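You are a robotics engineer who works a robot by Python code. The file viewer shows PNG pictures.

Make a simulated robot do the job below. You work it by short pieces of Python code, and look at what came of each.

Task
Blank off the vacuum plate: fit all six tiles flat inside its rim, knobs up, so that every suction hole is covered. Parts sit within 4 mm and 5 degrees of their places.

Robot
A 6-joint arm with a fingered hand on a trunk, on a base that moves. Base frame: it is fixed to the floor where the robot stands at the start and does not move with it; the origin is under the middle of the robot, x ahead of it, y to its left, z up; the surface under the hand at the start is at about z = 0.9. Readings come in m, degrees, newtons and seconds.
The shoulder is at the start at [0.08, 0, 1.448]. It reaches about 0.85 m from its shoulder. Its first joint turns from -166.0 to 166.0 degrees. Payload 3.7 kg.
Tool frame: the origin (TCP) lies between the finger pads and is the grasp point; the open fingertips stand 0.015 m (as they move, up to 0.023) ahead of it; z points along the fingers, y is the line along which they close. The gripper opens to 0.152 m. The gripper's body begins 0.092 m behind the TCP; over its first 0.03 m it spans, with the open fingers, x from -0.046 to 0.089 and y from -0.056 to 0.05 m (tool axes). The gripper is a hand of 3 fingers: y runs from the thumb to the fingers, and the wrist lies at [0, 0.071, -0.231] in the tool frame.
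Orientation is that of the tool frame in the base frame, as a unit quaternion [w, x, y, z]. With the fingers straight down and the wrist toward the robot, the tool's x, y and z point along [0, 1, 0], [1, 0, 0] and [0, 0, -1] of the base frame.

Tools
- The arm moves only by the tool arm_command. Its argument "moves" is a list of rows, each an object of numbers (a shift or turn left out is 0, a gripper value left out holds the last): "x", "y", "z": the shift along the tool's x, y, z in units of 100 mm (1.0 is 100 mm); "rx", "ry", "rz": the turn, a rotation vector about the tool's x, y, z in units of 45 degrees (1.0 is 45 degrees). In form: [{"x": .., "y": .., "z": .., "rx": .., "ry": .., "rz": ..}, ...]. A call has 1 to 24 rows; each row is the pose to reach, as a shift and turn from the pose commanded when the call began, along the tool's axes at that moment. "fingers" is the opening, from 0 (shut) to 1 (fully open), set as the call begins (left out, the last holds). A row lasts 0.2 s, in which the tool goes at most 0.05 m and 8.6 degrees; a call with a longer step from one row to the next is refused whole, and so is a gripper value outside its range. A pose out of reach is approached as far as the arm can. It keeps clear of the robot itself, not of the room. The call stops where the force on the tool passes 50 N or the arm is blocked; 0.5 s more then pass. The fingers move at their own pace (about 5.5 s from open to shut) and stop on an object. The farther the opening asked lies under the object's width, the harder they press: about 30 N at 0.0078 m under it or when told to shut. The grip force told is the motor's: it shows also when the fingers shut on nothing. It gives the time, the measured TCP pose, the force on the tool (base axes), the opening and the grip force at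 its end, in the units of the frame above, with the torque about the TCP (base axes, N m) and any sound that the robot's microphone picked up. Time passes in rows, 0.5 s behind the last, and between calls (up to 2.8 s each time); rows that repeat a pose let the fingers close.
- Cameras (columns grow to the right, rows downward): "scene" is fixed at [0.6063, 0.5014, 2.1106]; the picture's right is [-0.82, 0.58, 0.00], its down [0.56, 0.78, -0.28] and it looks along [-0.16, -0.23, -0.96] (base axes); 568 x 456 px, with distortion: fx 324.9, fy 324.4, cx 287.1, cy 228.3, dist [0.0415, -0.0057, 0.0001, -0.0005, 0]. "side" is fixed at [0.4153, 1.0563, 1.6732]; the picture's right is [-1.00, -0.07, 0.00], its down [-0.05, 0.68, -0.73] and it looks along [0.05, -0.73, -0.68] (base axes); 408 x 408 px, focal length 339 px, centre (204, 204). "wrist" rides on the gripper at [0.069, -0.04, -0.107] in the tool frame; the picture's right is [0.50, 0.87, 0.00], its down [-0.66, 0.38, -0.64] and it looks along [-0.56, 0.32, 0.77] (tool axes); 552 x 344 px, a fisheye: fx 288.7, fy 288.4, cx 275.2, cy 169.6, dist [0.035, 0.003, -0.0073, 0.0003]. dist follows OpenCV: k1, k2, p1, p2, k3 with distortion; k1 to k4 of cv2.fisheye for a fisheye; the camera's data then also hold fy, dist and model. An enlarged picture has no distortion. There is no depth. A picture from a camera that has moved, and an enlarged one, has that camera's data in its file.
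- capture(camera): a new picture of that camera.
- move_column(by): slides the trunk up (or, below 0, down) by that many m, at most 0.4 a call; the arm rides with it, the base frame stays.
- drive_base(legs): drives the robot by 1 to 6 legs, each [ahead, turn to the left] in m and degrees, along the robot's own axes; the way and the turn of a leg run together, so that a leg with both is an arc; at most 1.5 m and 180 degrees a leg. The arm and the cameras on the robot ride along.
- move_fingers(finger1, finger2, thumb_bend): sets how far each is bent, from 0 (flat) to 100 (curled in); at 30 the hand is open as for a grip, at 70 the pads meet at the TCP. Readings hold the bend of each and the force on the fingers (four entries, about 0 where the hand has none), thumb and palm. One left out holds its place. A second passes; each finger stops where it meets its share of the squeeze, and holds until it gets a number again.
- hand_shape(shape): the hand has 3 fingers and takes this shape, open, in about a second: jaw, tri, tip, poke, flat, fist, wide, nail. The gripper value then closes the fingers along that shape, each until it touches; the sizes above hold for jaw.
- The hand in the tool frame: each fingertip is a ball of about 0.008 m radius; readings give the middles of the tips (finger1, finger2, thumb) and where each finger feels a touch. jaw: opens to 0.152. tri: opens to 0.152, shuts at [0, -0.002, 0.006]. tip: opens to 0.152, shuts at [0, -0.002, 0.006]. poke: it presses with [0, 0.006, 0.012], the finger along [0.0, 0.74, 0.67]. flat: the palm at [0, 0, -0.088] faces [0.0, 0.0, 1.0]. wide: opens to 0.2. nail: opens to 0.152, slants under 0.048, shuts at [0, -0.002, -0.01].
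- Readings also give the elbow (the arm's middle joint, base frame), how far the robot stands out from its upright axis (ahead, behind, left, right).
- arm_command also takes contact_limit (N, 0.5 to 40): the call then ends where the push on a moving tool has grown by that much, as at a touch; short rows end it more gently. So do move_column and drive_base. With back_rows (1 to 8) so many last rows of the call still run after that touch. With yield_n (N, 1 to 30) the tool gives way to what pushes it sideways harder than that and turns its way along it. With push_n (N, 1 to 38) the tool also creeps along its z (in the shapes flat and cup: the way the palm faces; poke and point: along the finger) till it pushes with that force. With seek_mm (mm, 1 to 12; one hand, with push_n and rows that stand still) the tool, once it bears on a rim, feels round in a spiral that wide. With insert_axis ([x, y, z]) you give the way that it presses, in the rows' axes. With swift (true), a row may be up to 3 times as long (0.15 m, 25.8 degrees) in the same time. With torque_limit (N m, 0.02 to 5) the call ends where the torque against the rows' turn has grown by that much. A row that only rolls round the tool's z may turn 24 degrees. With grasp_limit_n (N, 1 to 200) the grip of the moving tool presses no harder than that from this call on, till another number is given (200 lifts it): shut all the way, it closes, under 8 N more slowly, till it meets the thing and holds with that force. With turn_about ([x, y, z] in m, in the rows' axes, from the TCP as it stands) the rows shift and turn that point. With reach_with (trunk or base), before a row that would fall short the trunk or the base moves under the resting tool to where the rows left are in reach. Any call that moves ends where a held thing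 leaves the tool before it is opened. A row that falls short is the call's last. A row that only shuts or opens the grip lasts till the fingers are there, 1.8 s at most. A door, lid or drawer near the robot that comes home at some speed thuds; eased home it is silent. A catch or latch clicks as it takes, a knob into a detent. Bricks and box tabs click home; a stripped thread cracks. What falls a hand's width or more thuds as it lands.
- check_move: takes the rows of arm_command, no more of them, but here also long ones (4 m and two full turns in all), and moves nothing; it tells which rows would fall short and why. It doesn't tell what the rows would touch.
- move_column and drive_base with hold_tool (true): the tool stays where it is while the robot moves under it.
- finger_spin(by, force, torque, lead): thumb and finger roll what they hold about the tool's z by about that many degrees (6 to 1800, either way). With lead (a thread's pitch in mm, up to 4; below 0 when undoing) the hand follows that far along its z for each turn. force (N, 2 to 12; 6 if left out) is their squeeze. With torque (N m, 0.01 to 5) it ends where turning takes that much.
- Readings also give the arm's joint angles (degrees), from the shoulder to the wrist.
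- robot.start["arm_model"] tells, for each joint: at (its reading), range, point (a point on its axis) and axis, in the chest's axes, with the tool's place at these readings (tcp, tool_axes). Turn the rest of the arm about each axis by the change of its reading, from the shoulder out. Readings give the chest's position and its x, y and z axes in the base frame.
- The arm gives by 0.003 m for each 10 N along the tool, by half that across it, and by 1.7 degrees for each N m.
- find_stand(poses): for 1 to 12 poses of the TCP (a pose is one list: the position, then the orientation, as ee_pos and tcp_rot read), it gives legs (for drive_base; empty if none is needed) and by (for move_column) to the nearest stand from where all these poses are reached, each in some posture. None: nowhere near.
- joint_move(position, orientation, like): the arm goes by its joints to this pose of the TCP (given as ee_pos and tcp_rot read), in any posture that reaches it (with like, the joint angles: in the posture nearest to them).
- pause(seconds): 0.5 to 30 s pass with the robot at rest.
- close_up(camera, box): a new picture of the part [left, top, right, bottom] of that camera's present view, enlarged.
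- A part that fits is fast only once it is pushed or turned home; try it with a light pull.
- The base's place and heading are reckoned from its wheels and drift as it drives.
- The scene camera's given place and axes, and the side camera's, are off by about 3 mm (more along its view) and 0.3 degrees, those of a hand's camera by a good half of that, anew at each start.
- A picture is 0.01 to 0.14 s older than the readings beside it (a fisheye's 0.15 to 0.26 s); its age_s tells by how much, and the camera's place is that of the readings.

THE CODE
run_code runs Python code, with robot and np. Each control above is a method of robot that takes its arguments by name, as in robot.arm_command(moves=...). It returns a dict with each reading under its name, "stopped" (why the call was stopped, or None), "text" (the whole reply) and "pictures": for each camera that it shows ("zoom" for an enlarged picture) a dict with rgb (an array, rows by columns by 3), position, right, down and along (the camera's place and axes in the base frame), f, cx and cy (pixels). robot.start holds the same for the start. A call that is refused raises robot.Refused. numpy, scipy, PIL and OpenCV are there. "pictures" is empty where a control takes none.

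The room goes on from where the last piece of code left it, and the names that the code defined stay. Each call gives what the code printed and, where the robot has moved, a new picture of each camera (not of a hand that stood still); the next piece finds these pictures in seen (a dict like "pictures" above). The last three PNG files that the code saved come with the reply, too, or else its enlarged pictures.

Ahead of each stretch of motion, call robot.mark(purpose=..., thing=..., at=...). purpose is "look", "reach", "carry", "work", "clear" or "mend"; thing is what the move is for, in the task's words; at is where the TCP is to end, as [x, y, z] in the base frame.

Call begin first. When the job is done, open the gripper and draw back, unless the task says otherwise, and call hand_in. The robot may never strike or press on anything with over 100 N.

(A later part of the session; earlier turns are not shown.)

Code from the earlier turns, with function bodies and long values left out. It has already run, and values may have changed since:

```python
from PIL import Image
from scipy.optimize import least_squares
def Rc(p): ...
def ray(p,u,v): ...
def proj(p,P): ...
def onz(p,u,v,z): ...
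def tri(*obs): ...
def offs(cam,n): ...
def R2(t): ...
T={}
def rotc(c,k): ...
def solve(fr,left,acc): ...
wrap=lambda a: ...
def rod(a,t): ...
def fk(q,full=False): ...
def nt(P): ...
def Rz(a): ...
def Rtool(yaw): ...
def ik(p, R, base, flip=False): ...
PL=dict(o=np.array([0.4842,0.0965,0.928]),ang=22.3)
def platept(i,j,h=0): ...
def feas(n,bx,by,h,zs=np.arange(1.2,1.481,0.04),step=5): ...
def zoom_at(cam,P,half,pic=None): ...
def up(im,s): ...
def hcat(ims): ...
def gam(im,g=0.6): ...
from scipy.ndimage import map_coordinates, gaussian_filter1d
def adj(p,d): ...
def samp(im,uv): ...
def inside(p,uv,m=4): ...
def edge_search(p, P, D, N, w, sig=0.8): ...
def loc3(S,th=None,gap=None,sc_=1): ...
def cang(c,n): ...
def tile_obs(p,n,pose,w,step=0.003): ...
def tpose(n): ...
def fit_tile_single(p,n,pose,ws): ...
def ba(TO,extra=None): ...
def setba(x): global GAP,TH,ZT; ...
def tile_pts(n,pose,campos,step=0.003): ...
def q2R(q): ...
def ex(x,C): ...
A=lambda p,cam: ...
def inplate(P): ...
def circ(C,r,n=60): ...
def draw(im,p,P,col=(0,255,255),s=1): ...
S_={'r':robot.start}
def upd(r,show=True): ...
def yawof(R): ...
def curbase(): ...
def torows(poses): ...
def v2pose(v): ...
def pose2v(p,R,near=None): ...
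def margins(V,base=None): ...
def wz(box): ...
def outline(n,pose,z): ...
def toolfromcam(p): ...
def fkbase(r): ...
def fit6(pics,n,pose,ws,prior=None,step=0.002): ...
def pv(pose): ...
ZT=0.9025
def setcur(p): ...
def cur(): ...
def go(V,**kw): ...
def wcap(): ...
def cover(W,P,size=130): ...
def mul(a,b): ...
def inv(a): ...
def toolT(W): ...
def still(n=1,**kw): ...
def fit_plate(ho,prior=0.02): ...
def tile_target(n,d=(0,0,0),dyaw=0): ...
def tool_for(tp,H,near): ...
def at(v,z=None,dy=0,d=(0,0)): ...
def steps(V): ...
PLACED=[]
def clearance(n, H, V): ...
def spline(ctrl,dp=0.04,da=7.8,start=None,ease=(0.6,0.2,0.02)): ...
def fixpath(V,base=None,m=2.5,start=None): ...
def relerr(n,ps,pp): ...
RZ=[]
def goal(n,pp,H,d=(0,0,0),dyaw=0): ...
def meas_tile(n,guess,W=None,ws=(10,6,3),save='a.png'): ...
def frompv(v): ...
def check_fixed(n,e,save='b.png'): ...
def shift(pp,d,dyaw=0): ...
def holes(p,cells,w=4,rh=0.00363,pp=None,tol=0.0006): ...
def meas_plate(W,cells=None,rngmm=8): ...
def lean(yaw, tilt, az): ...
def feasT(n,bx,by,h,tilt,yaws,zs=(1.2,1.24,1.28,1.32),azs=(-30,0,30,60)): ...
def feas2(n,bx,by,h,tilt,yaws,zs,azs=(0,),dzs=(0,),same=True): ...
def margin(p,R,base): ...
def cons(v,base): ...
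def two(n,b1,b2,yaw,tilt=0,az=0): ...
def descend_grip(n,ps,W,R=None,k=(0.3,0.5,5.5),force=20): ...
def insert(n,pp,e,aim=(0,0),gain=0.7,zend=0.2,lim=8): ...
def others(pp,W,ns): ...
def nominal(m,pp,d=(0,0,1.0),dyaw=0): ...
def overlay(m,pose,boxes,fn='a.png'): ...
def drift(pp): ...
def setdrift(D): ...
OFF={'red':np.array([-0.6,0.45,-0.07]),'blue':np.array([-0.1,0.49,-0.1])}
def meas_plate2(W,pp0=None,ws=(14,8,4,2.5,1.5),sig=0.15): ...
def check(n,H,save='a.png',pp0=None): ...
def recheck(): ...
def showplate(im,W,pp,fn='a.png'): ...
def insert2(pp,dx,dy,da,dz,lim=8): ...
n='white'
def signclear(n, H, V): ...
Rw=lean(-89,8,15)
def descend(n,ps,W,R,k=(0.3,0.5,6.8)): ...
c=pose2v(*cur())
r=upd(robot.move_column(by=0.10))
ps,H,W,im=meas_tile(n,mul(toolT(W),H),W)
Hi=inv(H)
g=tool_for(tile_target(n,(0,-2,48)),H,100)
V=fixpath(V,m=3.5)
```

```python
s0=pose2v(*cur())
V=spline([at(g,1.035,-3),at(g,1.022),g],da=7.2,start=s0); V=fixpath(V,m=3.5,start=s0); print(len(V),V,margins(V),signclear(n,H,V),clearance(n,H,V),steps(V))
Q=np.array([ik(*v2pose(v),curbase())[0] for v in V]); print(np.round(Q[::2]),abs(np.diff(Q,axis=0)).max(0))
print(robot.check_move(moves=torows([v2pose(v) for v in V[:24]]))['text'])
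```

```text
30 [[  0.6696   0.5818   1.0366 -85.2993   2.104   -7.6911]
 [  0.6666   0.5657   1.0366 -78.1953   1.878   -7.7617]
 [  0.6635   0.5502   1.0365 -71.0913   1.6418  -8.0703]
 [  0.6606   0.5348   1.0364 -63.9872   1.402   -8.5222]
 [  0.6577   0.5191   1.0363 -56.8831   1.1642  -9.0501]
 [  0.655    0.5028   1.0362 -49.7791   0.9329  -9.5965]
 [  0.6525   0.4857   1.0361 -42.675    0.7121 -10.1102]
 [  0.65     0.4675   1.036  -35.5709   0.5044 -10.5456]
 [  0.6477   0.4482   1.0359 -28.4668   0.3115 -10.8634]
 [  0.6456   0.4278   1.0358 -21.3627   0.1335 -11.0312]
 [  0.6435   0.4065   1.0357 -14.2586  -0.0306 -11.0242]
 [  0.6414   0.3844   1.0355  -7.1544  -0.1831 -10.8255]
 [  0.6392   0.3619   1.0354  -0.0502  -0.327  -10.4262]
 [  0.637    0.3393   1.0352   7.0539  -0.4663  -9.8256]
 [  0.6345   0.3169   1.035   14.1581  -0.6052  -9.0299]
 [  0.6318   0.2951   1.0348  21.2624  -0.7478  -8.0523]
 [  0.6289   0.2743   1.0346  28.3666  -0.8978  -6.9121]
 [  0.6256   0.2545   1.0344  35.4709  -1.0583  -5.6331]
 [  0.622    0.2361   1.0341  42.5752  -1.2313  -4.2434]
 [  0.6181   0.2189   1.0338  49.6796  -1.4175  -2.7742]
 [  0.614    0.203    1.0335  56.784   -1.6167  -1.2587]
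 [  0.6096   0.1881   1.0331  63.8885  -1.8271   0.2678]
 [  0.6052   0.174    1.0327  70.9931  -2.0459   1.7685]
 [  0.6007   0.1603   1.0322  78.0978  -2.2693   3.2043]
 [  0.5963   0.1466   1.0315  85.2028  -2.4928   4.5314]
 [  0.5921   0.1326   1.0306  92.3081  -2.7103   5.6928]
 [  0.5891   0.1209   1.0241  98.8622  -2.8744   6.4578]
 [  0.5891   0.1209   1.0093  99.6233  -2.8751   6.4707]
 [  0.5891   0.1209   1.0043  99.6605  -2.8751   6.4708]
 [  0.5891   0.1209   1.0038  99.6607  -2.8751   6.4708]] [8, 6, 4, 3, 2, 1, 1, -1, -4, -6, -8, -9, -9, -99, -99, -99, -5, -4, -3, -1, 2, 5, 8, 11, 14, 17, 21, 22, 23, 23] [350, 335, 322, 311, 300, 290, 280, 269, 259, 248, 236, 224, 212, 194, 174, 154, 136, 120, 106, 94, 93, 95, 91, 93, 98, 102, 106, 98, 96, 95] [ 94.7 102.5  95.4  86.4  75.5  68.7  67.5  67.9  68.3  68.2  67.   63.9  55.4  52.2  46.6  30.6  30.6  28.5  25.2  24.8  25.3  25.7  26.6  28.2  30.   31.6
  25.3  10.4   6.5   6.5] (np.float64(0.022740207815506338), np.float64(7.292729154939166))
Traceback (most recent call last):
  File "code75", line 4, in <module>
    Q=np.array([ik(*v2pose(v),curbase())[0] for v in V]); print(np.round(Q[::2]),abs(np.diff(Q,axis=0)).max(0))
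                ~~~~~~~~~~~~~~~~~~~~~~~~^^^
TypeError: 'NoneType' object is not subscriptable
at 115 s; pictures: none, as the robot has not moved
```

```python
def fixpath2(V,base=None,m=3.5,start=None,x0=None,K=3):
    base=base or curbase()
    D=np.diff(np.vstack([start,V]),axis=0); s=np.cumsum(np.maximum(np.linalg.norm(D[:,:2],axis=1)/0.04,abs(D[:,3])/8)); s/=s[-1]
    Bs=np.array([np.sin(np.pi*k*s)*np.abs(np.sin(np.pi*s))**0.5 for k in range(1,K+1)]).T
    def mk(x): W=V.copy(); D=Bs@x.reshape(K,4); W[:,:2]+=D[:,:2]/1000; W[:,4:]+=D[:,2:]/8; return W
    def res(x): return np.r_[np.concatenate([np.minimum(cons(v,base)-m,0) for v in mk(x)]),(0.006*x.reshape(K,4)*np.arange(1,K+1)[:,None]**1.5).ravel()]
    x=np.zeros(K*4)
    if x0 is not None: x[:4]=x0
    return mk(least_squares(res,x,x_scale=30,max_nfev=100).x)
V=spline([at(g,1.035,-3),at(g,1.022),g],da=7.2,start=s0); V=fixpath2(V,start=s0,x0=[80,0,0,-230]); print(len(V),V,margins(V),signclear(n,H,V),clearance(n,H,V),steps(V))
Q=np.array([ik(*v2pose(v),curbase())[0] for v in V]); print(np.round(Q[::2]),abs(np.diff(Q,axis=0)).max(0))
print(robot.check_move(moves=torows([v2pose(v) for v in V[:24]]))['text'])
```

```text
30 [[  0.6706   0.581    1.0366 -85.2993   2.1168  -7.9474]
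 [  0.6715   0.5617   1.0366 -78.1953   1.9429  -9.0885]
 [  0.6742   0.5418   1.0365 -71.0913   1.7738 -10.9037]
 [  0.6781   0.5218   1.0364 -63.9872   1.6029 -13.1597]
 [  0.6829   0.5018   1.0363 -56.8831   1.4249 -15.6955]
 [  0.6884   0.4819   1.0362 -49.7791   1.2359 -18.3686]
 [  0.6942   0.4623   1.0361 -42.675    1.0339 -21.0408]
 [  0.7      0.4429   1.036  -35.5709   0.819  -23.5761]
 [  0.7054   0.4239   1.0359 -28.4668   0.5933 -25.8422]
 [  0.71     0.4051   1.0358 -21.3627   0.3605 -27.7149]
 [  0.7133   0.3866   1.0357 -14.2586   0.1253 -29.0851]
 [  0.715    0.3682   1.0355  -7.1544  -0.1071 -29.8647]
 [  0.7148   0.3499   1.0354  -0.0502  -0.3321 -29.9933]
 [  0.7126   0.3317   1.0352   7.0539  -0.5464 -29.4421]
 [  0.7083   0.3135   1.035   14.1581  -0.7481 -28.2164]
 [  0.7019   0.2955   1.0348  21.2624  -0.9373 -26.3551]
 [  0.6936   0.2778   1.0346  28.3666  -1.1157 -23.9271]
 [  0.6838   0.2603   1.0344  35.4709  -1.2864 -21.0264]
 [  0.6727   0.2432   1.0341  42.5752  -1.4534 -17.7643]
 [  0.6609   0.2266   1.0338  49.6796  -1.6204 -14.2625]
 [  0.6486   0.2104   1.0335  56.784   -1.791  -10.6455]
 [  0.6363   0.1947   1.0331  63.8885  -1.9672  -7.0353]
 [  0.6244   0.1793   1.0327  70.9931  -2.1501  -3.549 ]
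 [  0.6133   0.1641   1.0322  78.0978  -2.3389  -0.2996]
 [  0.6032   0.1488   1.0315  85.2028  -2.5315   2.5953]
 [  0.5947   0.1334   1.0306  92.3081  -2.7245   4.9882]
 [  0.5892   0.1209   1.0241  98.8622  -2.8749   6.4325]
 [  0.5891   0.1209   1.0093  99.6233  -2.8751   6.4704]
 [  0.5891   0.1209   1.0043  99.6605  -2.8751   6.4708]
 [  0.5891   0.1209   1.0038  99.6607  -2.8751   6.4708]] [8, 7, 6, 6, 5, 6, 6, 5, 4, 4, 3, 3, 4, 4, 4, 3, 3, 4, 4, 5, 6, 8, 10, 12, 15, 17, 21, 22, 23, 23] [349, 331, 314, 298, 283, 270, 258, 247, 237, 225, 206, 188, 172, 158, 141, 126, 113, 102, 93, 85, 78, 74, 82, 86, 92, 100, 106, 98, 96, 95] [ 95.1 106.2 101.   97.2  96.6  96.9  98.4 101.  104.1 107.3 110.  111.7 111.5 109.1 104.9  87.9  65.8  43.6  33.1  15.   15.8  18.6  21.1  22.8  27.5  31.5
  25.3  10.4   6.5   6.5] (np.float64(0.020623258212368763), np.float64(8.036823517517938))
[[  14.   70.   32.   40.  -88.   99.]
 [  17.   72.   30.   40.  -97.   82.]
 [  20.   72.   29.   36. -103.   66.]
 [  23.   72.   29.   29. -108.   48.]
 [  25.   72.   29.   20. -111.   31.]
 [  27.   72.   29.   10. -112.   14.]
 [  28.   72.   29.   -1. -111.   -2.]
 [  30.   72.   29.  -11. -111.  -19.]
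 [  32.   72.   31.  -22. -112.  -36.]
 [  33.   70.   34.  -31. -111.  -55.]
 [  36.   68.   38.  -39. -109.  -75.]
 [  38.   65.   43.  -43. -105.  -95.]
 [  41.   63.   48.  -43. -100. -113.]
 [  44.   60.   52.  -40.  -94. -129.]
 [  44.   59.   51.  -39.  -92. -128.]] [1.7331 1.3871 2.5899 5.2734 4.2326 9.966 ]
every row is in reach
fingertips at the last pose, as now bent (base frame): [[0.601, 0.175, 1.027], [0.629, 0.169, 1.028], [0.61, 0.15, 1.028]]
at 115 s; pictures: scene, wrist, side
```

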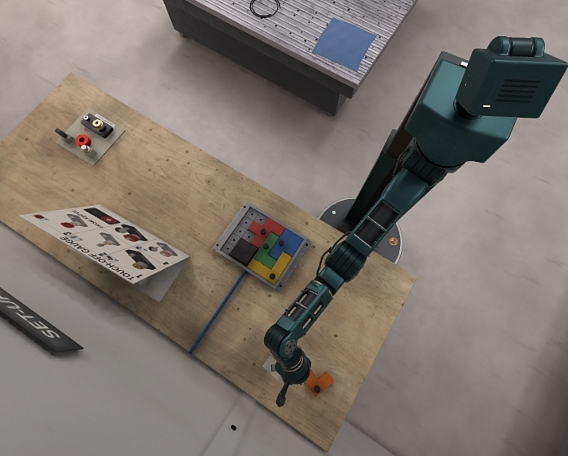

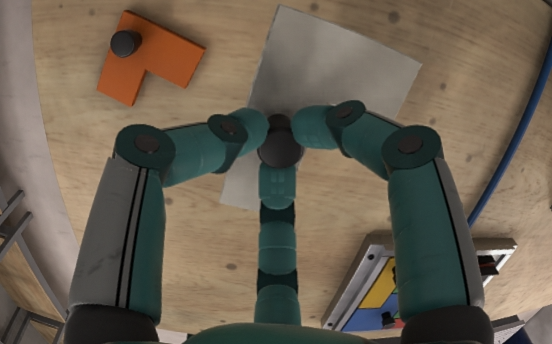

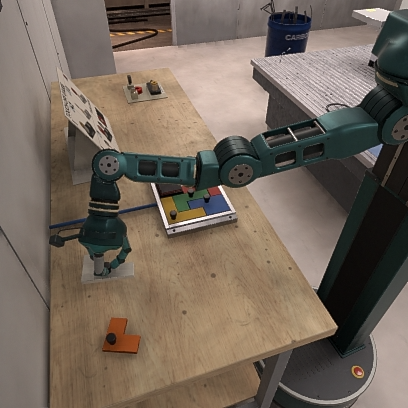

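```python
r=go(V[:24]); assert not r['stopped'] and r['opening']>0.012
r=go(V[24:])
W=wcap(); ps,H,W,im=meas_tile(n,mul(toolT(W),H),W); setcur(W)
pp=meas_plate2(W,ws=(22,14,8,4,2.5,1.5)); e=relerr(n,ps,pp)
showplate(im,W,pp); check_fixed(n,e)
```

```text
t 120.3 stop None pos [0.6131, 0.1622, 1.0309] yaw 78.17 tilt [ 0.32 -2.45] F [-0.3, -0.5, -1.3] open 0.0177 grip 21.7 ff [19.5, 18.4, 0.0, 0.0, 19.6, 0.1] q [39.3, 63.9, 0.0, 45.9, -43.6, -102.9, -104.2] chest [-0.0106, 0.3404, 1.3225]
target [ 0.6133  0.1641  1.0322 78.0978 -2.3389 -0.2996]
t 121.7 stop None pos [0.5893, 0.1196, 1.0058] yaw 99.42 tilt [-6.3  -2.93] F [-0.5, 0.1, -1.7] open 0.0177 grip 22.0 ff [19.3, 18.5, 0.0, 0.0, 19.6, 0.0] q [43.6, 58.8, 0.0, 51.0, -39.4, -92.2, -127.7] chest [-0.0107, 0.3408, 1.3225]
target [ 0.5891  0.1209  1.0038 99.6607 -2.8751  6.4708]
white pose [   0.5883    0.1224    0.9718 -158.5448    0.0363    0.4092] inl 100 / 106 med 0.07 sd [0.01 0.01 0.04 0.09 0.01 0.01] 
  tool [ 0.5889  0.1204  1.0058 99.5178 -3.0151  6.302 ] | knob mid in tool mm [-0.5734  2.1536  4.9701] tilt in tool [ 6.302  -2.0309]
plate2 [ 0.4792  0.0824  0.9215 21.569  -0.0284 -0.0066] [] edges 251 / 272 holeres None {'red': array([-1.63,  0.47, -0.02]), 'blue': array([-0.31,  0.63, -0.1 ]), 'yellow': array([ 0.54,  0.43, -0.01]), 'green': array([ 0.88,  0.08, -0.03])}
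white vs place: mm [-3.787  -2.8947 50.2987] yaw -0.11 tilt [0.213  0.3629]
fixed cams: 172 0.11269969739330893
white vs place: mm [-3.4644 -3.2955 49.4956] yaw -0.16 tilt [0.0703 0.2676]
at 122 s; pictures: scene, wrist, side, a.png, b.png
```

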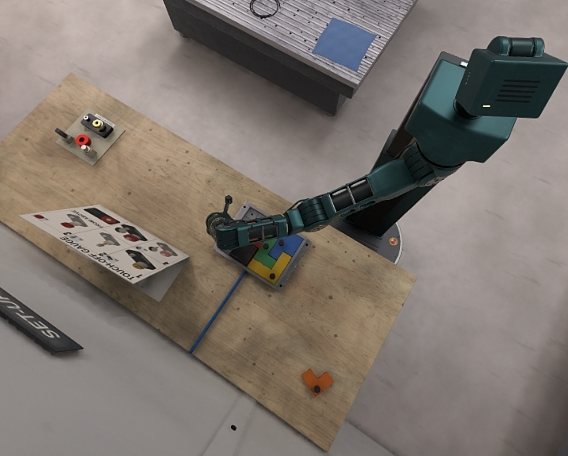

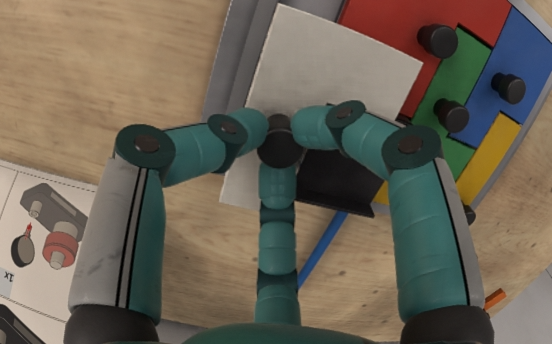

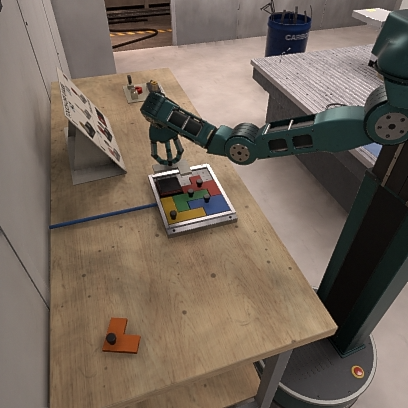

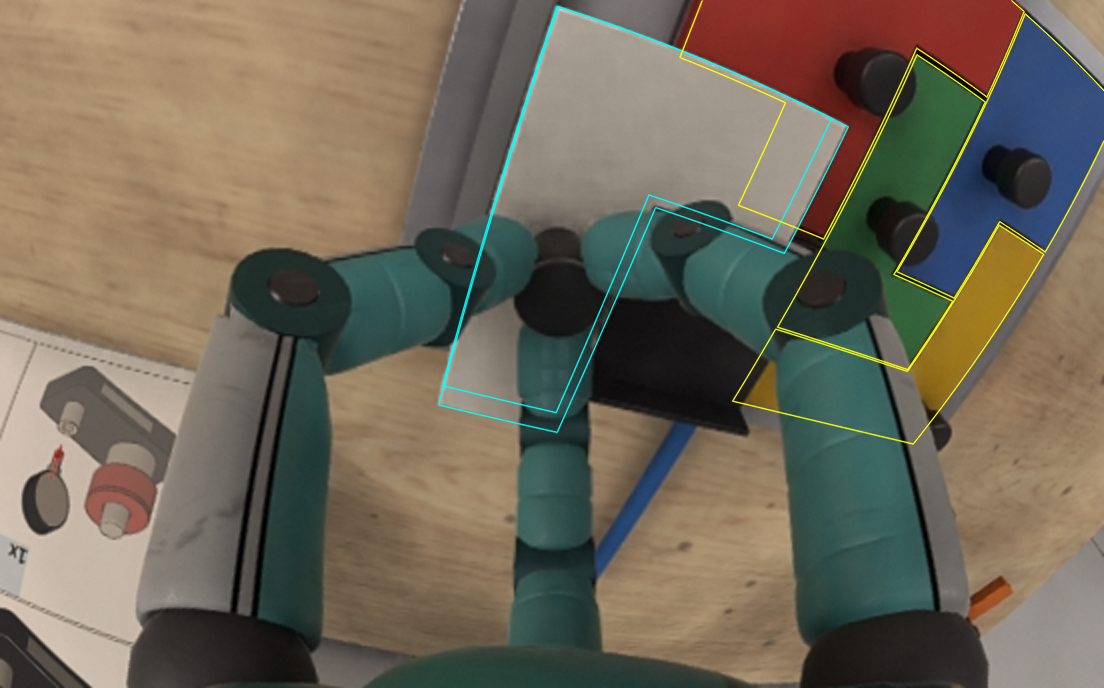

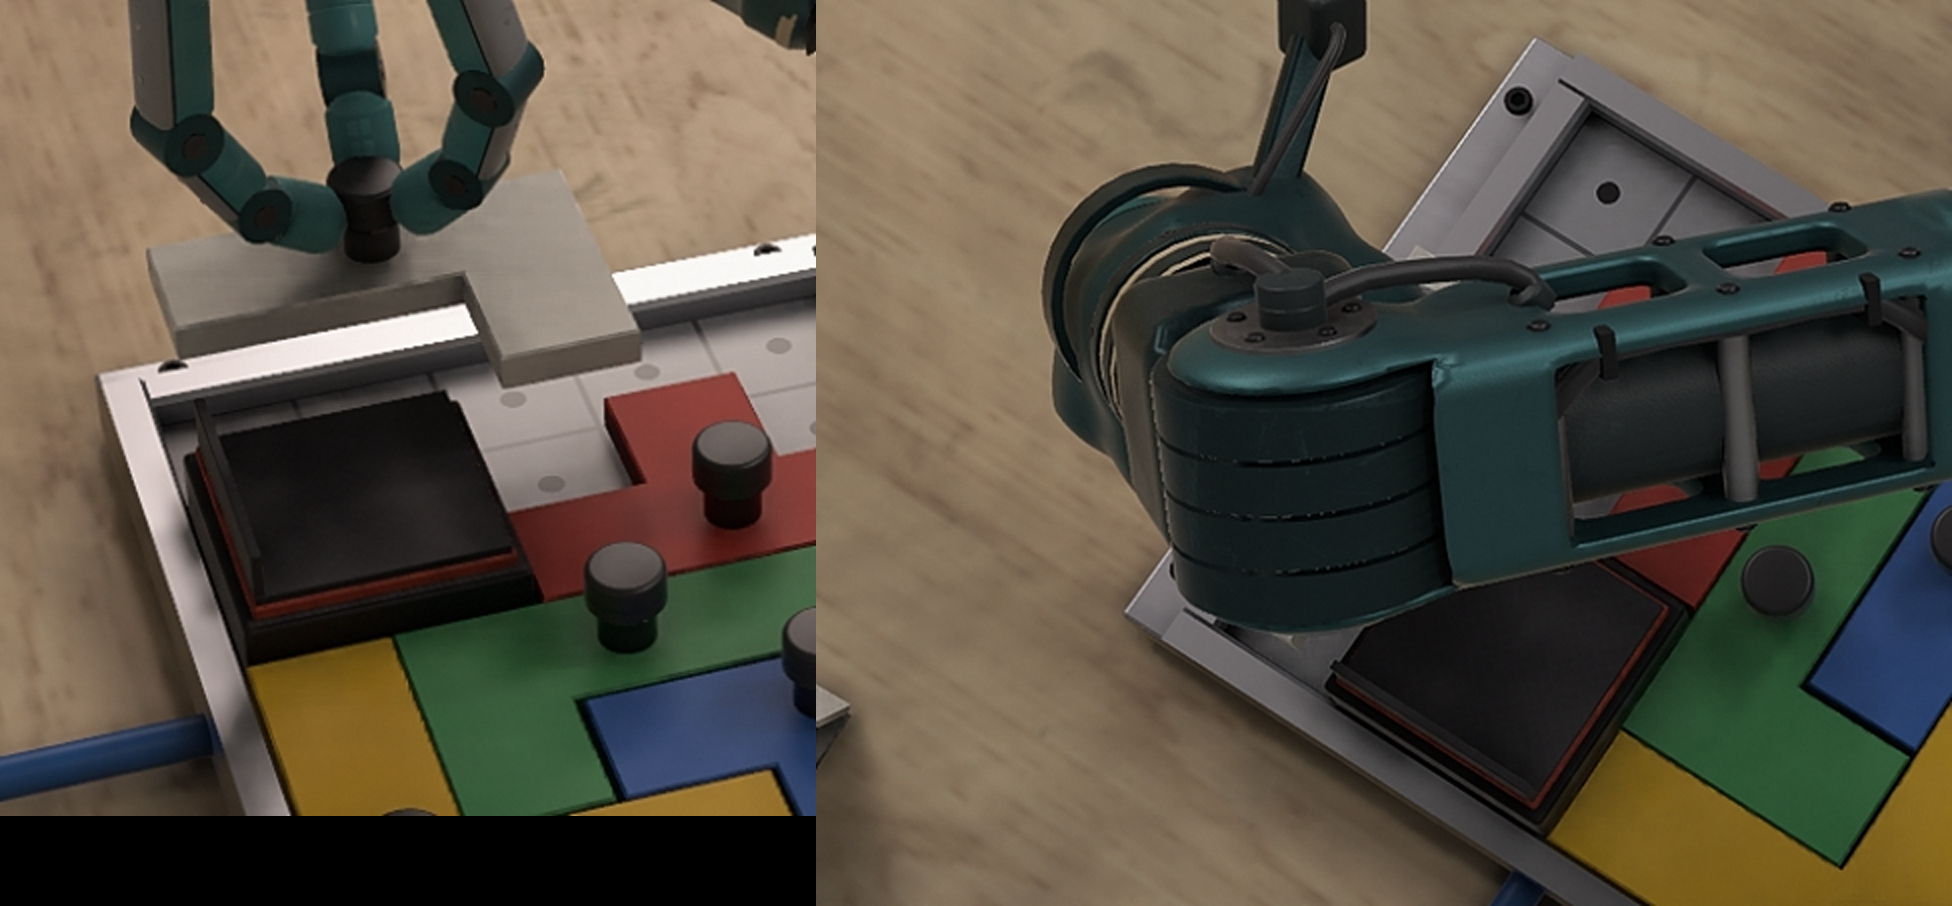

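```python
PL['o'][:2]=pp[1][:2]; Hprev=H
V=spline([shift(pp,(2.0,1.7,-8),0.1),shift(pp,(2.2,1.9,-16),0.1),shift(pp,(2.2,1.9,-33.5),0.1)],dp=0.009)
r=go(V,contact_limit=5)
ps,H,pp,e,W=check(n,H); relerr(n,mul(toolT(W),Hprev),pp); check_fixed(n,e,'b.png')
```

```text
t 124.1 stop None pos [0.591, 0.1243, 0.9713] yaw 99.42 tilt [-6.3  -2.93] F [-0.2, -0.2, -0.8] open 0.0177 grip 21.6 ff [19.6, 18.5, 0.1, 0.1, 19.6, 0.0] q [43.2, 57.6, 0.0, 46.4, -39.6, -87.9, -123.6] chest [-0.0106, 0.3408, 1.3225]
target [ 0.5902  0.123   0.9723 99.6178 -3.0151  6.302 ]
white pose [   0.591     0.1268    0.9382 -158.5428    0.1927    0.2917] inl 97 / 106 med 0.06 sd [0.   0.01 0.03 0.09 0.02 0.01] 
  tool [ 0.5915  0.1248  0.9723 99.5328 -2.9769  6.2771] | knob mid in tool mm [-0.5169  2.1203  4.9596] tilt in tool [ 6.4125 -2.1303]
plate2 [ 0.4772  0.0827  0.9213 21.0552  0.476  -0.1881] [] edges 258 / 288 holeres None {'red': array([-0.66,  0.73,  0.24]), 'blue': array([0.01, 0.58, 0.56]), 'yellow': array([0.41, 0.09, 0.04]), 'green': array([1.68, 0.67, 0.43])}
white vs place: mm [ 2.162   0.411  16.2446] yaw 0.4 tilt [-0.092   0.5495]
white vs place: mm [ 2.1569  0.3939 16.2268] yaw 0.41 tilt [-0.1674  0.6786]
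fixed cams: 95 0.20924456826423835
white vs place: mm [ 0.901   0.8167 17.3616] yaw -0.22 tilt [0.077 0.25 ]
at 124 s; pictures: scene, wrist, side, a.png, b.png
```

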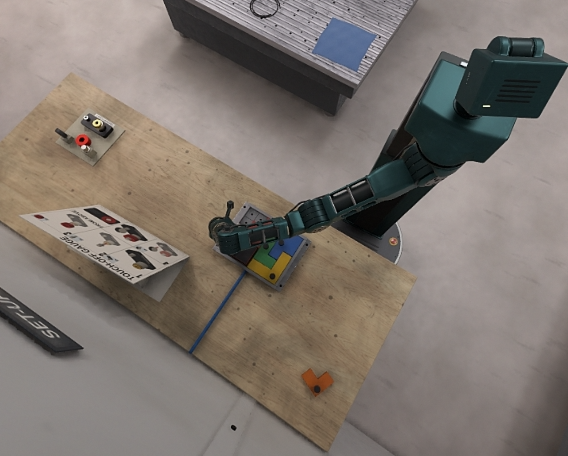

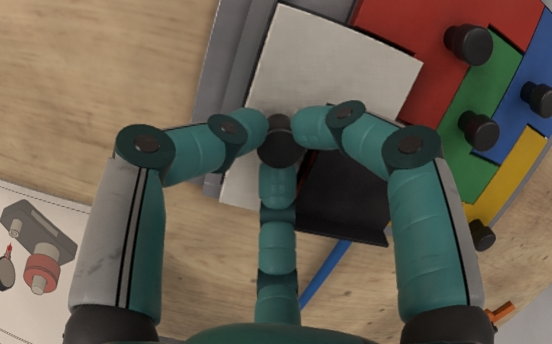

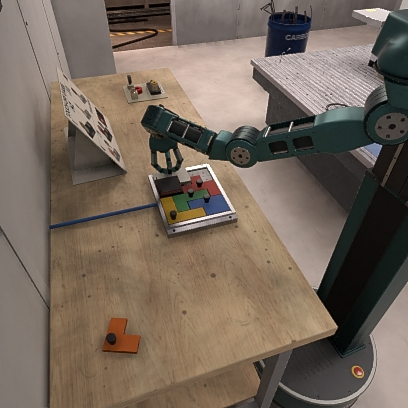

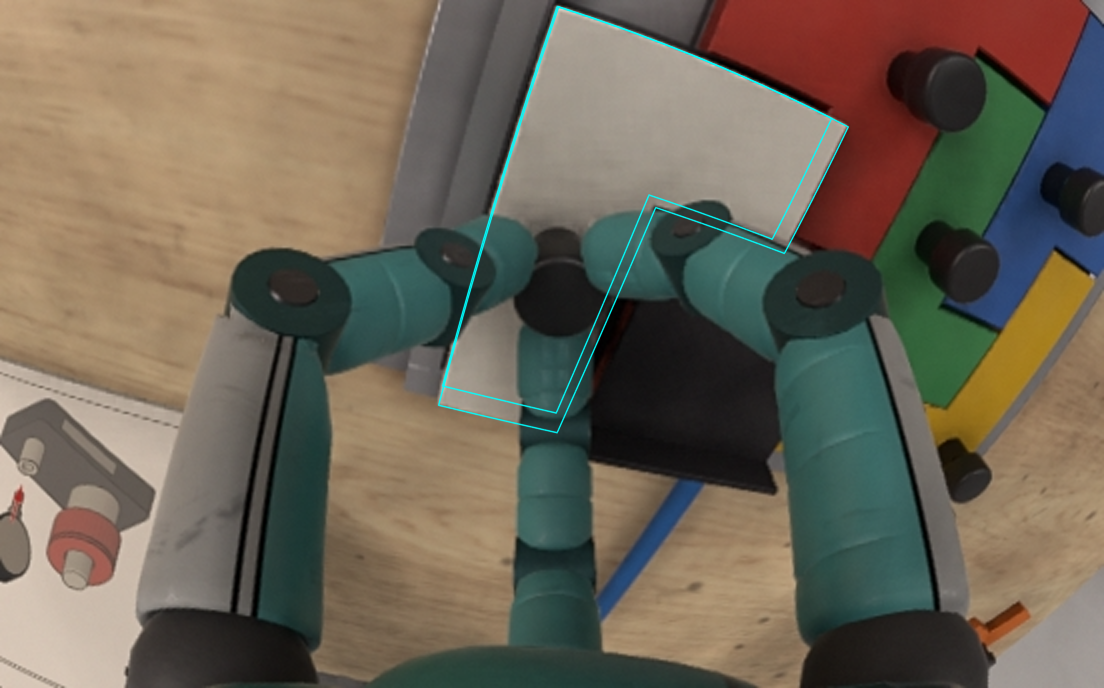

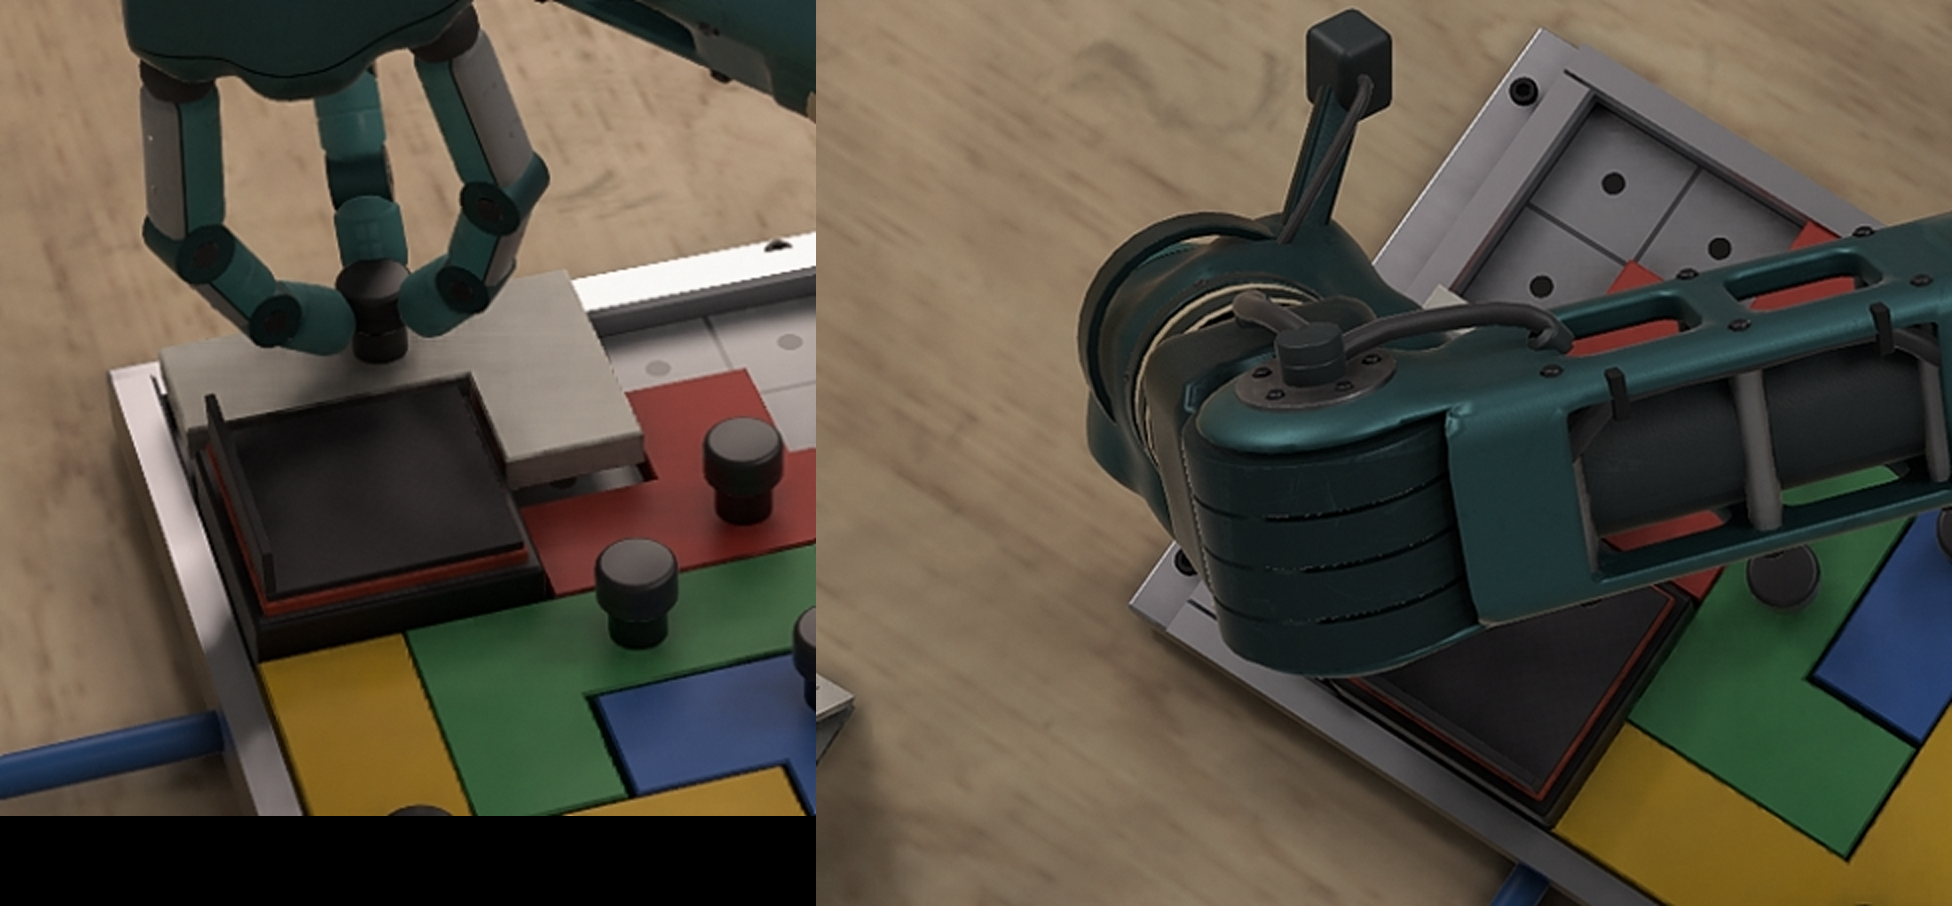

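```python
def profile(p,pose,a,b,nn,z,lo,hi,th=0.25):
    s=np.arange(lo,hi,0.04)/1e3; q=np.linspace(a,b,15)/1e3
    pr=np.mean([samp(p['rgb'],proj(p,np.c_[k+np.outer(s,nn),np.full(len(s),z/1e3)]@pose[0].T+pose[1])) for k in q],0)
    g_=np.linalg.norm(gaussian_filter1d(pr,2.5,axis=0,order=1),axis=1)
    return [(round(float(s[i]*1e3),2),round(float(g_[i]),1)) for i in range(1,len(g_)-1) if g_[i]>g_[i-1] and g_[i]>g_[i+1] and g_[i]>th]
ppr=frompv([0.4833,0.0857,0.9227,22.1387,-0.3627,-0.1006])
print('cam',(ppr[0].T@(RZ[0]['position']-ppr[1]))*1e3)
for z in (10,11.6):
    print(z,'+Y rim',profile(RZ[0],ppr,(0,220),(30,220),(0,1),z,-8,20,0.5)); print(z,'-X rim',profile(RZ[0],ppr,(-20,205),(-20,190),(-1,0),z,-10,20,0.5)); print(z,'-Y rim',profile(RZ[2],ppr,(105,-20),(135,-20),(0,-1),z,-8,20,0.5))
pa=A(wz([205,0,305,100]),'wrist'); pb=A(wz([335,0,425,80]),'wrist'); pc=A(wz([185,150,265,220]),'wrist')
print('cam in tile',(ps[0].T@(pa['position']-ps[1]))*1e3)
# tile frame turned to plate axes
tpl=(ps[0]@Rz(-90*T[n]['k']),ps[1])
for xr in ((-55,-40),(-30,-15)): print('to -Y rim',xr,profile(pa,tpl,(xr[0],-20),(xr[1],-20),(0,-1),-5,-4,20,0.4))
for yr in ((23,33),(45,57)): print('to red',yr,profile(pb,tpl,(-60,yr[0]),(-60,yr[1]),(-1,0),-5,-4,8,0.4))
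Image.fromarray(gam(hcat([pa['rgb'],pb['rgb'],pc['rgb']]))).save('a.png')
```

```text
cam [111.4971 110.8413 168.8777]
10 +Y rim [(-7.44, 3.9), (-6.52, 5.3), (-2.16, 15.1), (0.68, 23.0), (1.08, 0.6), (11.2, 6.7), (16.32, 2.3)]
10 -X rim [(-8.6, 2.9), (-7.88, 3.8), (-2.6, 3.9), (0.04, 0.7), (0.56, 20.0), (1.04, 1.0), (11.04, 9.7)]
10 -Y rim [(-7.68, 4.0), (-2.48, 3.0), (0.64, 19.6), (1.08, 0.6), (11.12, 0.6), (19.16, 10.4), (19.64, 1.8)]
11.6 +Y rim [(-7.56, 5.3), (-3.24, 15.3), (-0.4, 22.8), (10.0, 7.5), (13.64, 1.1), (16.36, 2.5), (19.04, 24.5), (19.52, 2.2)]
11.6 -X rim [(-9.8, 2.8), (-9.12, 3.9), (-3.84, 4.0), (-1.28, 0.7), (-0.76, 20.3), (-0.28, 1.2), (9.6, 10.1)]
11.6 -Y rim [(-3.76, 3.0), (-0.68, 19.2), (-0.24, 0.6), (9.68, 0.6), (17.64, 10.3), (18.12, 1.8)]
cam in tile [ 59.5637  24.7844 147.6535]
to -Y rim (-55, -40) [(-2.04, 3.7), (-1.08, 8.0), (-0.68, 22.1), (0.04, 7.1), (1.52, 5.8), (11.88, 1.0)]
to -Y rim (-30, -15) [(-2.04, 5.9), (-1.08, 6.1), (-0.64, 24.6), (0.04, 5.4), (1.48, 7.1)]
to red (23, 33) [(-1.44, 2.0), (-0.52, 34.3), (0.16, 0.7), (1.68, 4.2), (2.52, 10.1)]
to red (45, 57) [(-1.44, 0.7), (-0.52, 33.9), (0.2, 0.7), (1.68, 4.1), (2.56, 8.8)]
at 124 s; pictures: a.png
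```

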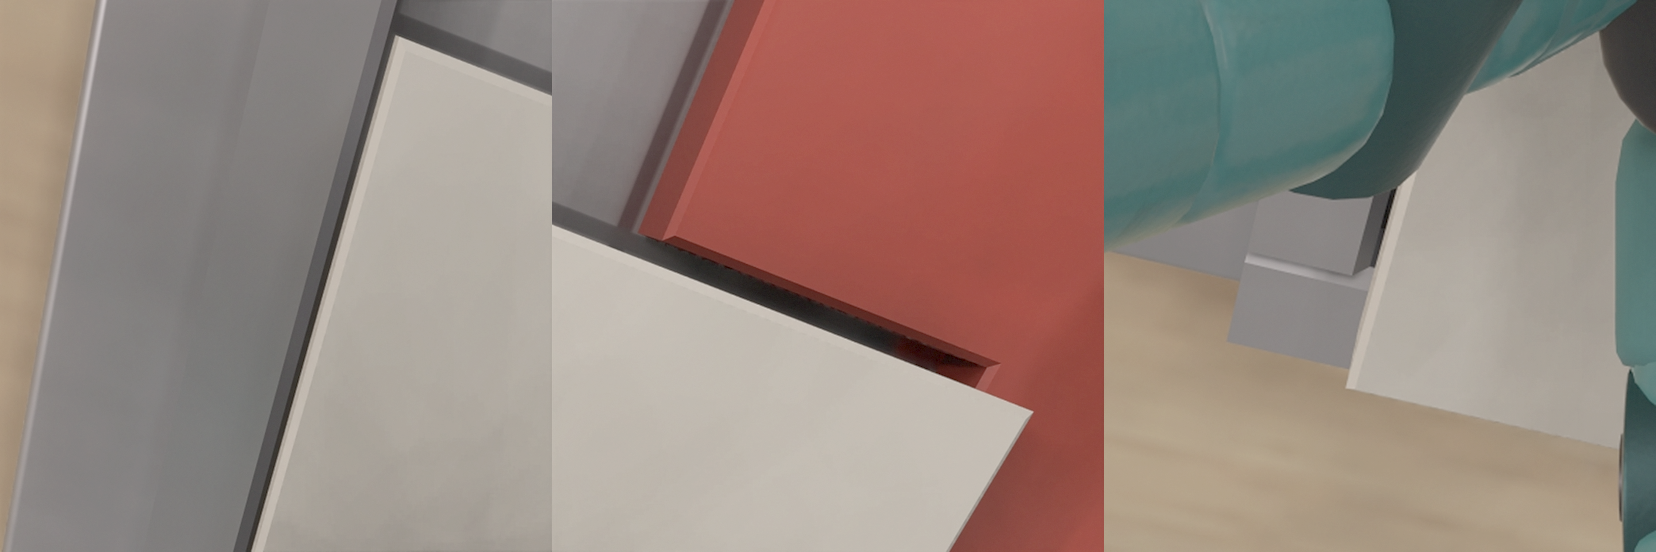

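```python
pp=(Rz(PL['ang']),PL['o']); Hprev=H
insert2(pp,-0.6,0.2,0.08,-16.3); print(S_['r'].get('touch'))
W=wcap(); setcur(W); ps,H,W,im=meas_tile(n,mul(toolT(W),Hprev),W)
Image.fromarray(up(zoom_at('side',platept(3,0.5,0.01),33)['rgb'],2)).save('b.png')
```

```text
t 126.8 stop None pos [0.5897, 0.1252, 0.9558] yaw 100.12 tilt [-6.17 -2.96] F [0.4, 0.2, 1.8] open 0.0177 grip 22.3 ff [19.9, 19.0, 0.0, 0.0, 20.1, 0.0] q [43.2, 56.6, 0.0, 45.1, -39.5, -85.8, -122.5] chest [-0.0109, 0.3409, 1.3225]
target [ 0.5909  0.1248  0.956  99.6128 -2.9769  6.2771]
[[0.0092, 0.0052, 0.0057], [-0.0106, 0.0071, 0.0058], [0.0007, -0.0091, 0.0061]]
white pose [   0.5897    0.1274    0.9223 -158.1268    0.097    -0.1508] inl 97 / 107 med 0.10 sd [0.01 0.01 0.04 0.1  0.02 0.01] 
  tool [ 0.5902  0.125   0.9564 99.9268 -2.9292  6.2845] | knob mid in tool mm [-0.3894  2.6125  5.0814] tilt in tool [ 6.843  -1.8668]
at 127 s; pictures: scene, wrist, side, a.png, b.png
```

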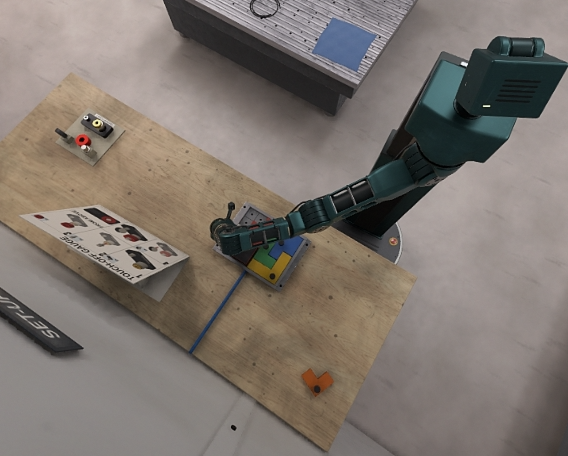

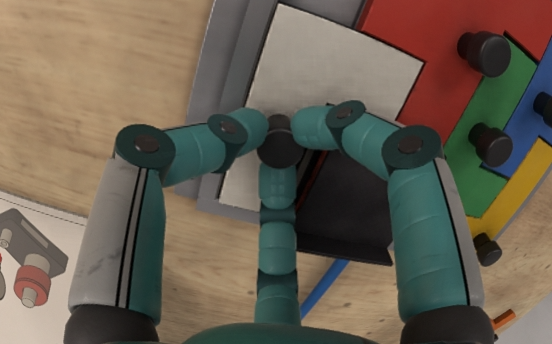

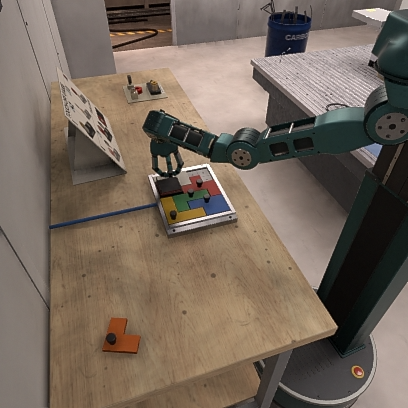

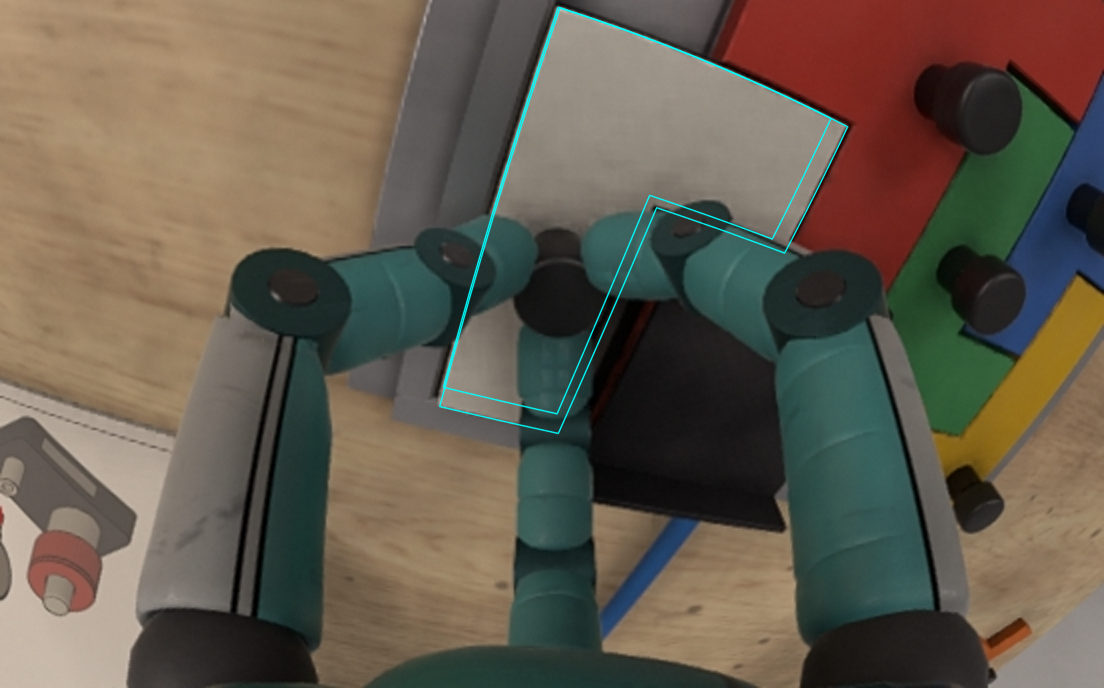

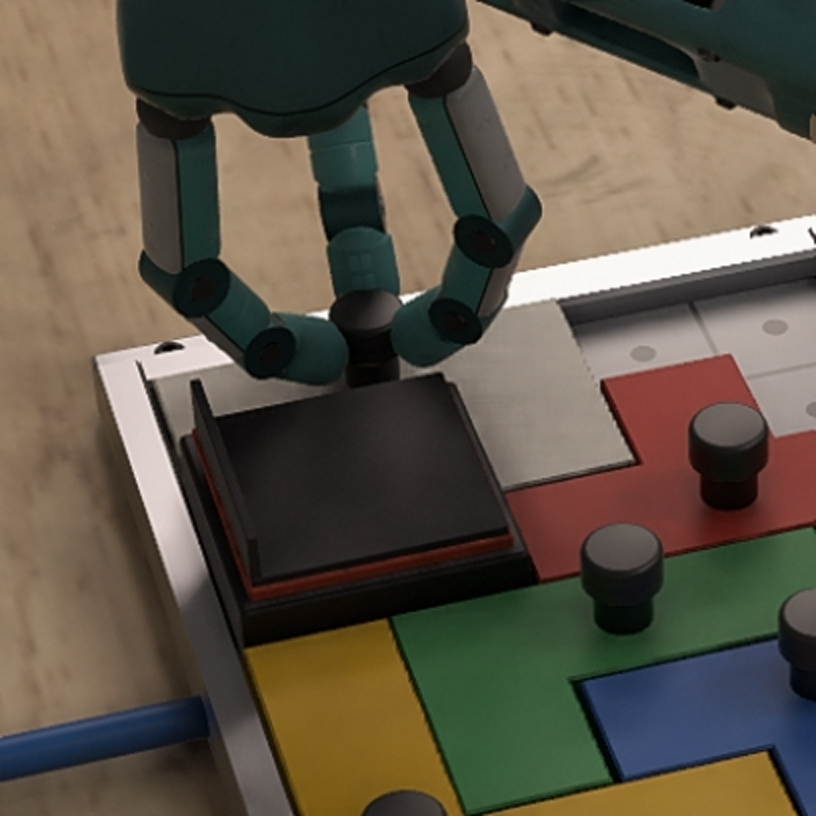

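```python
robot.mark(purpose='clear',thing='white tile',at=[float(a) for a in cur()[0]])
r=still(1,fingers=0.195); print(r['fingertips'],r.get('touch'))
PLACED.append('white'); OFF['white']=np.array([-0.2,0.6,0.2])
W=wcap(); setcur(W); recheck(); n='orange'; b=curbase()
T[n]['xy']=T[n]['xy']+[0.002,0.0005]
for tilt in (6,8,10):
    print(tilt,feas2(n,*b[:3],tilt,range(180,215,2),(b[3],),azs=range(-20,90,10),dzs=(0.13,0.15))[:3])
Image.fromarray(up(zoom_at('side',platept(3,0.5,0.01),33)['rgb'],2)).save('b.png')
```

```text
t 127.9 stop None pos [0.5882, 0.1256, 0.9543] yaw 100.00 tilt [-6.3  -2.85] F [-0.3, 1.0, -0.7] open 0.0306 grip 0.1 ff [0.0, 0.0, 0.0, 0.1, 0.0, 0.0] q [43.2, 56.3, 0.0, 45.4, -39.5, -86.0, -122.5] chest [-0.0108, 0.3409, 1.3225]
[[0.0209, 0.0108, 0.0065], [-0.0213, 0.0118, 0.0056], [0.0002, -0.023, 0.0068]] None
orange [0.2 0.2 0. ] 94 0.57
6 []
8 []
10 []
at 128 s; pictures: scene, wrist, side, b.png
```

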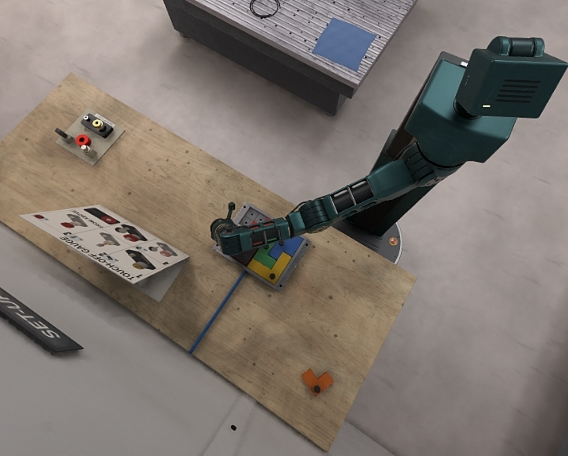

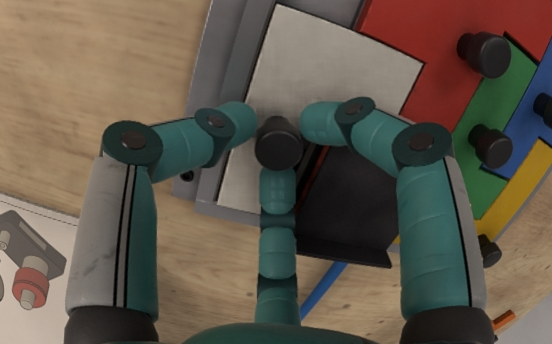

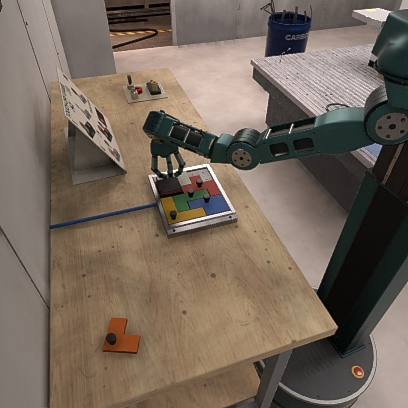

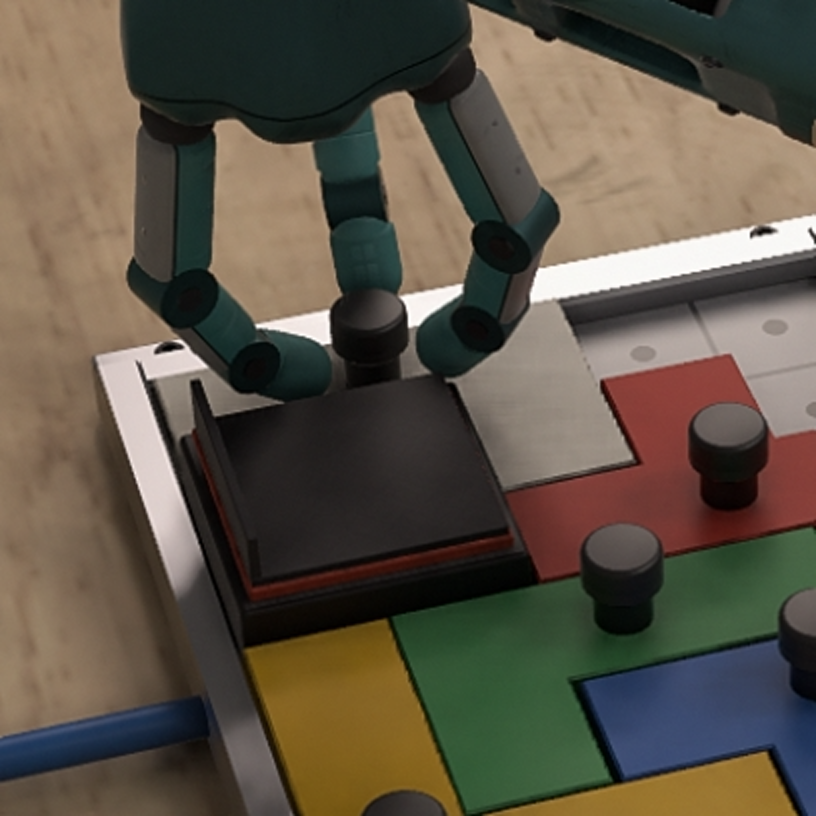

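```python
pk=np.r_[T[n]['xy'],ZT+0.035]; Qz=Rz(T[n]['turn'])
for dz in (0.12,0.15):
  for tilt in (6,7,8,9):
    out=[]
    for yaw in range(186,215,2):
        for az in range(-10,80,10):
            R=lean(yaw,tilt,az); b2=(*b[:3],b[3]+dz); s=ik(pk,R,b)
            if s is None or s[0][5]>0: continue
            ms=[margin(pk,R,b),margin(pk+[0,0,.03],R,b),margin(platept(0,0,.035),Qz@R,b2),margin(platept(0,0,.06),Qz@R,b2)]
            out.append((round(min(ms),1),yaw,az,np.round(ms,1).tolist()))
    print(dz,tilt,sorted(out,reverse=True)[:2])
```

```text
0.12 6 [(np.float64(3.4), 202, 20, [3.4, 3.4, 8.2, 10.0]), (np.float64(3.4), 200, 30, [3.4, 5.8, 9.7, 9.0])]
0.12 7 [(np.float64(6.2), 198, 30, [6.2, 8.5, 6.2, 8.5]), (np.float64(6.0), 198, 40, [6.0, 8.0, 10.7, 8.1])]
0.12 8 [(np.float64(7.9), 198, 40, [9.2, 7.9, 9.7, 8.1]), (np.float64(7.5), 196, 40, [8.7, 10.7, 7.8, 7.5])]
0.12 9 [(np.float64(7.8), 198, 40, [9.2, 7.8, 8.7, 8.2]), (np.float64(7.3), 198, 50, [8.4, 7.3, 12.6, 7.8])]
0.15 6 [(np.float64(2.4), 200, 50, [2.4, 5.0, 3.5, 14.3]), (np.float64(2.1), 202, 50, [2.7, 2.1, 5.4, 14.9])]
0.15 7 [(np.float64(3.8), 200, 60, [3.8, 4.4, 7.7, 13.9]), (np.float64(3.4), 198, 60, [3.4, 7.2, 5.9, 13.3])]
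0.15 8 [(np.float64(6.1), 198, 60, [6.2, 7.0, 6.1, 13.2]), (np.float64(4.3), 196, 60, [5.8, 9.8, 4.3, 12.6])]
0.15 9 [(np.float64(6.3), 198, 60, [7.6, 6.8, 6.3, 13.1]), (np.float64(6.0), 198, 70, [6.0, 6.3, 12.1, 12.8])]
at 128 s; pictures: none, as the robot has not moved
```

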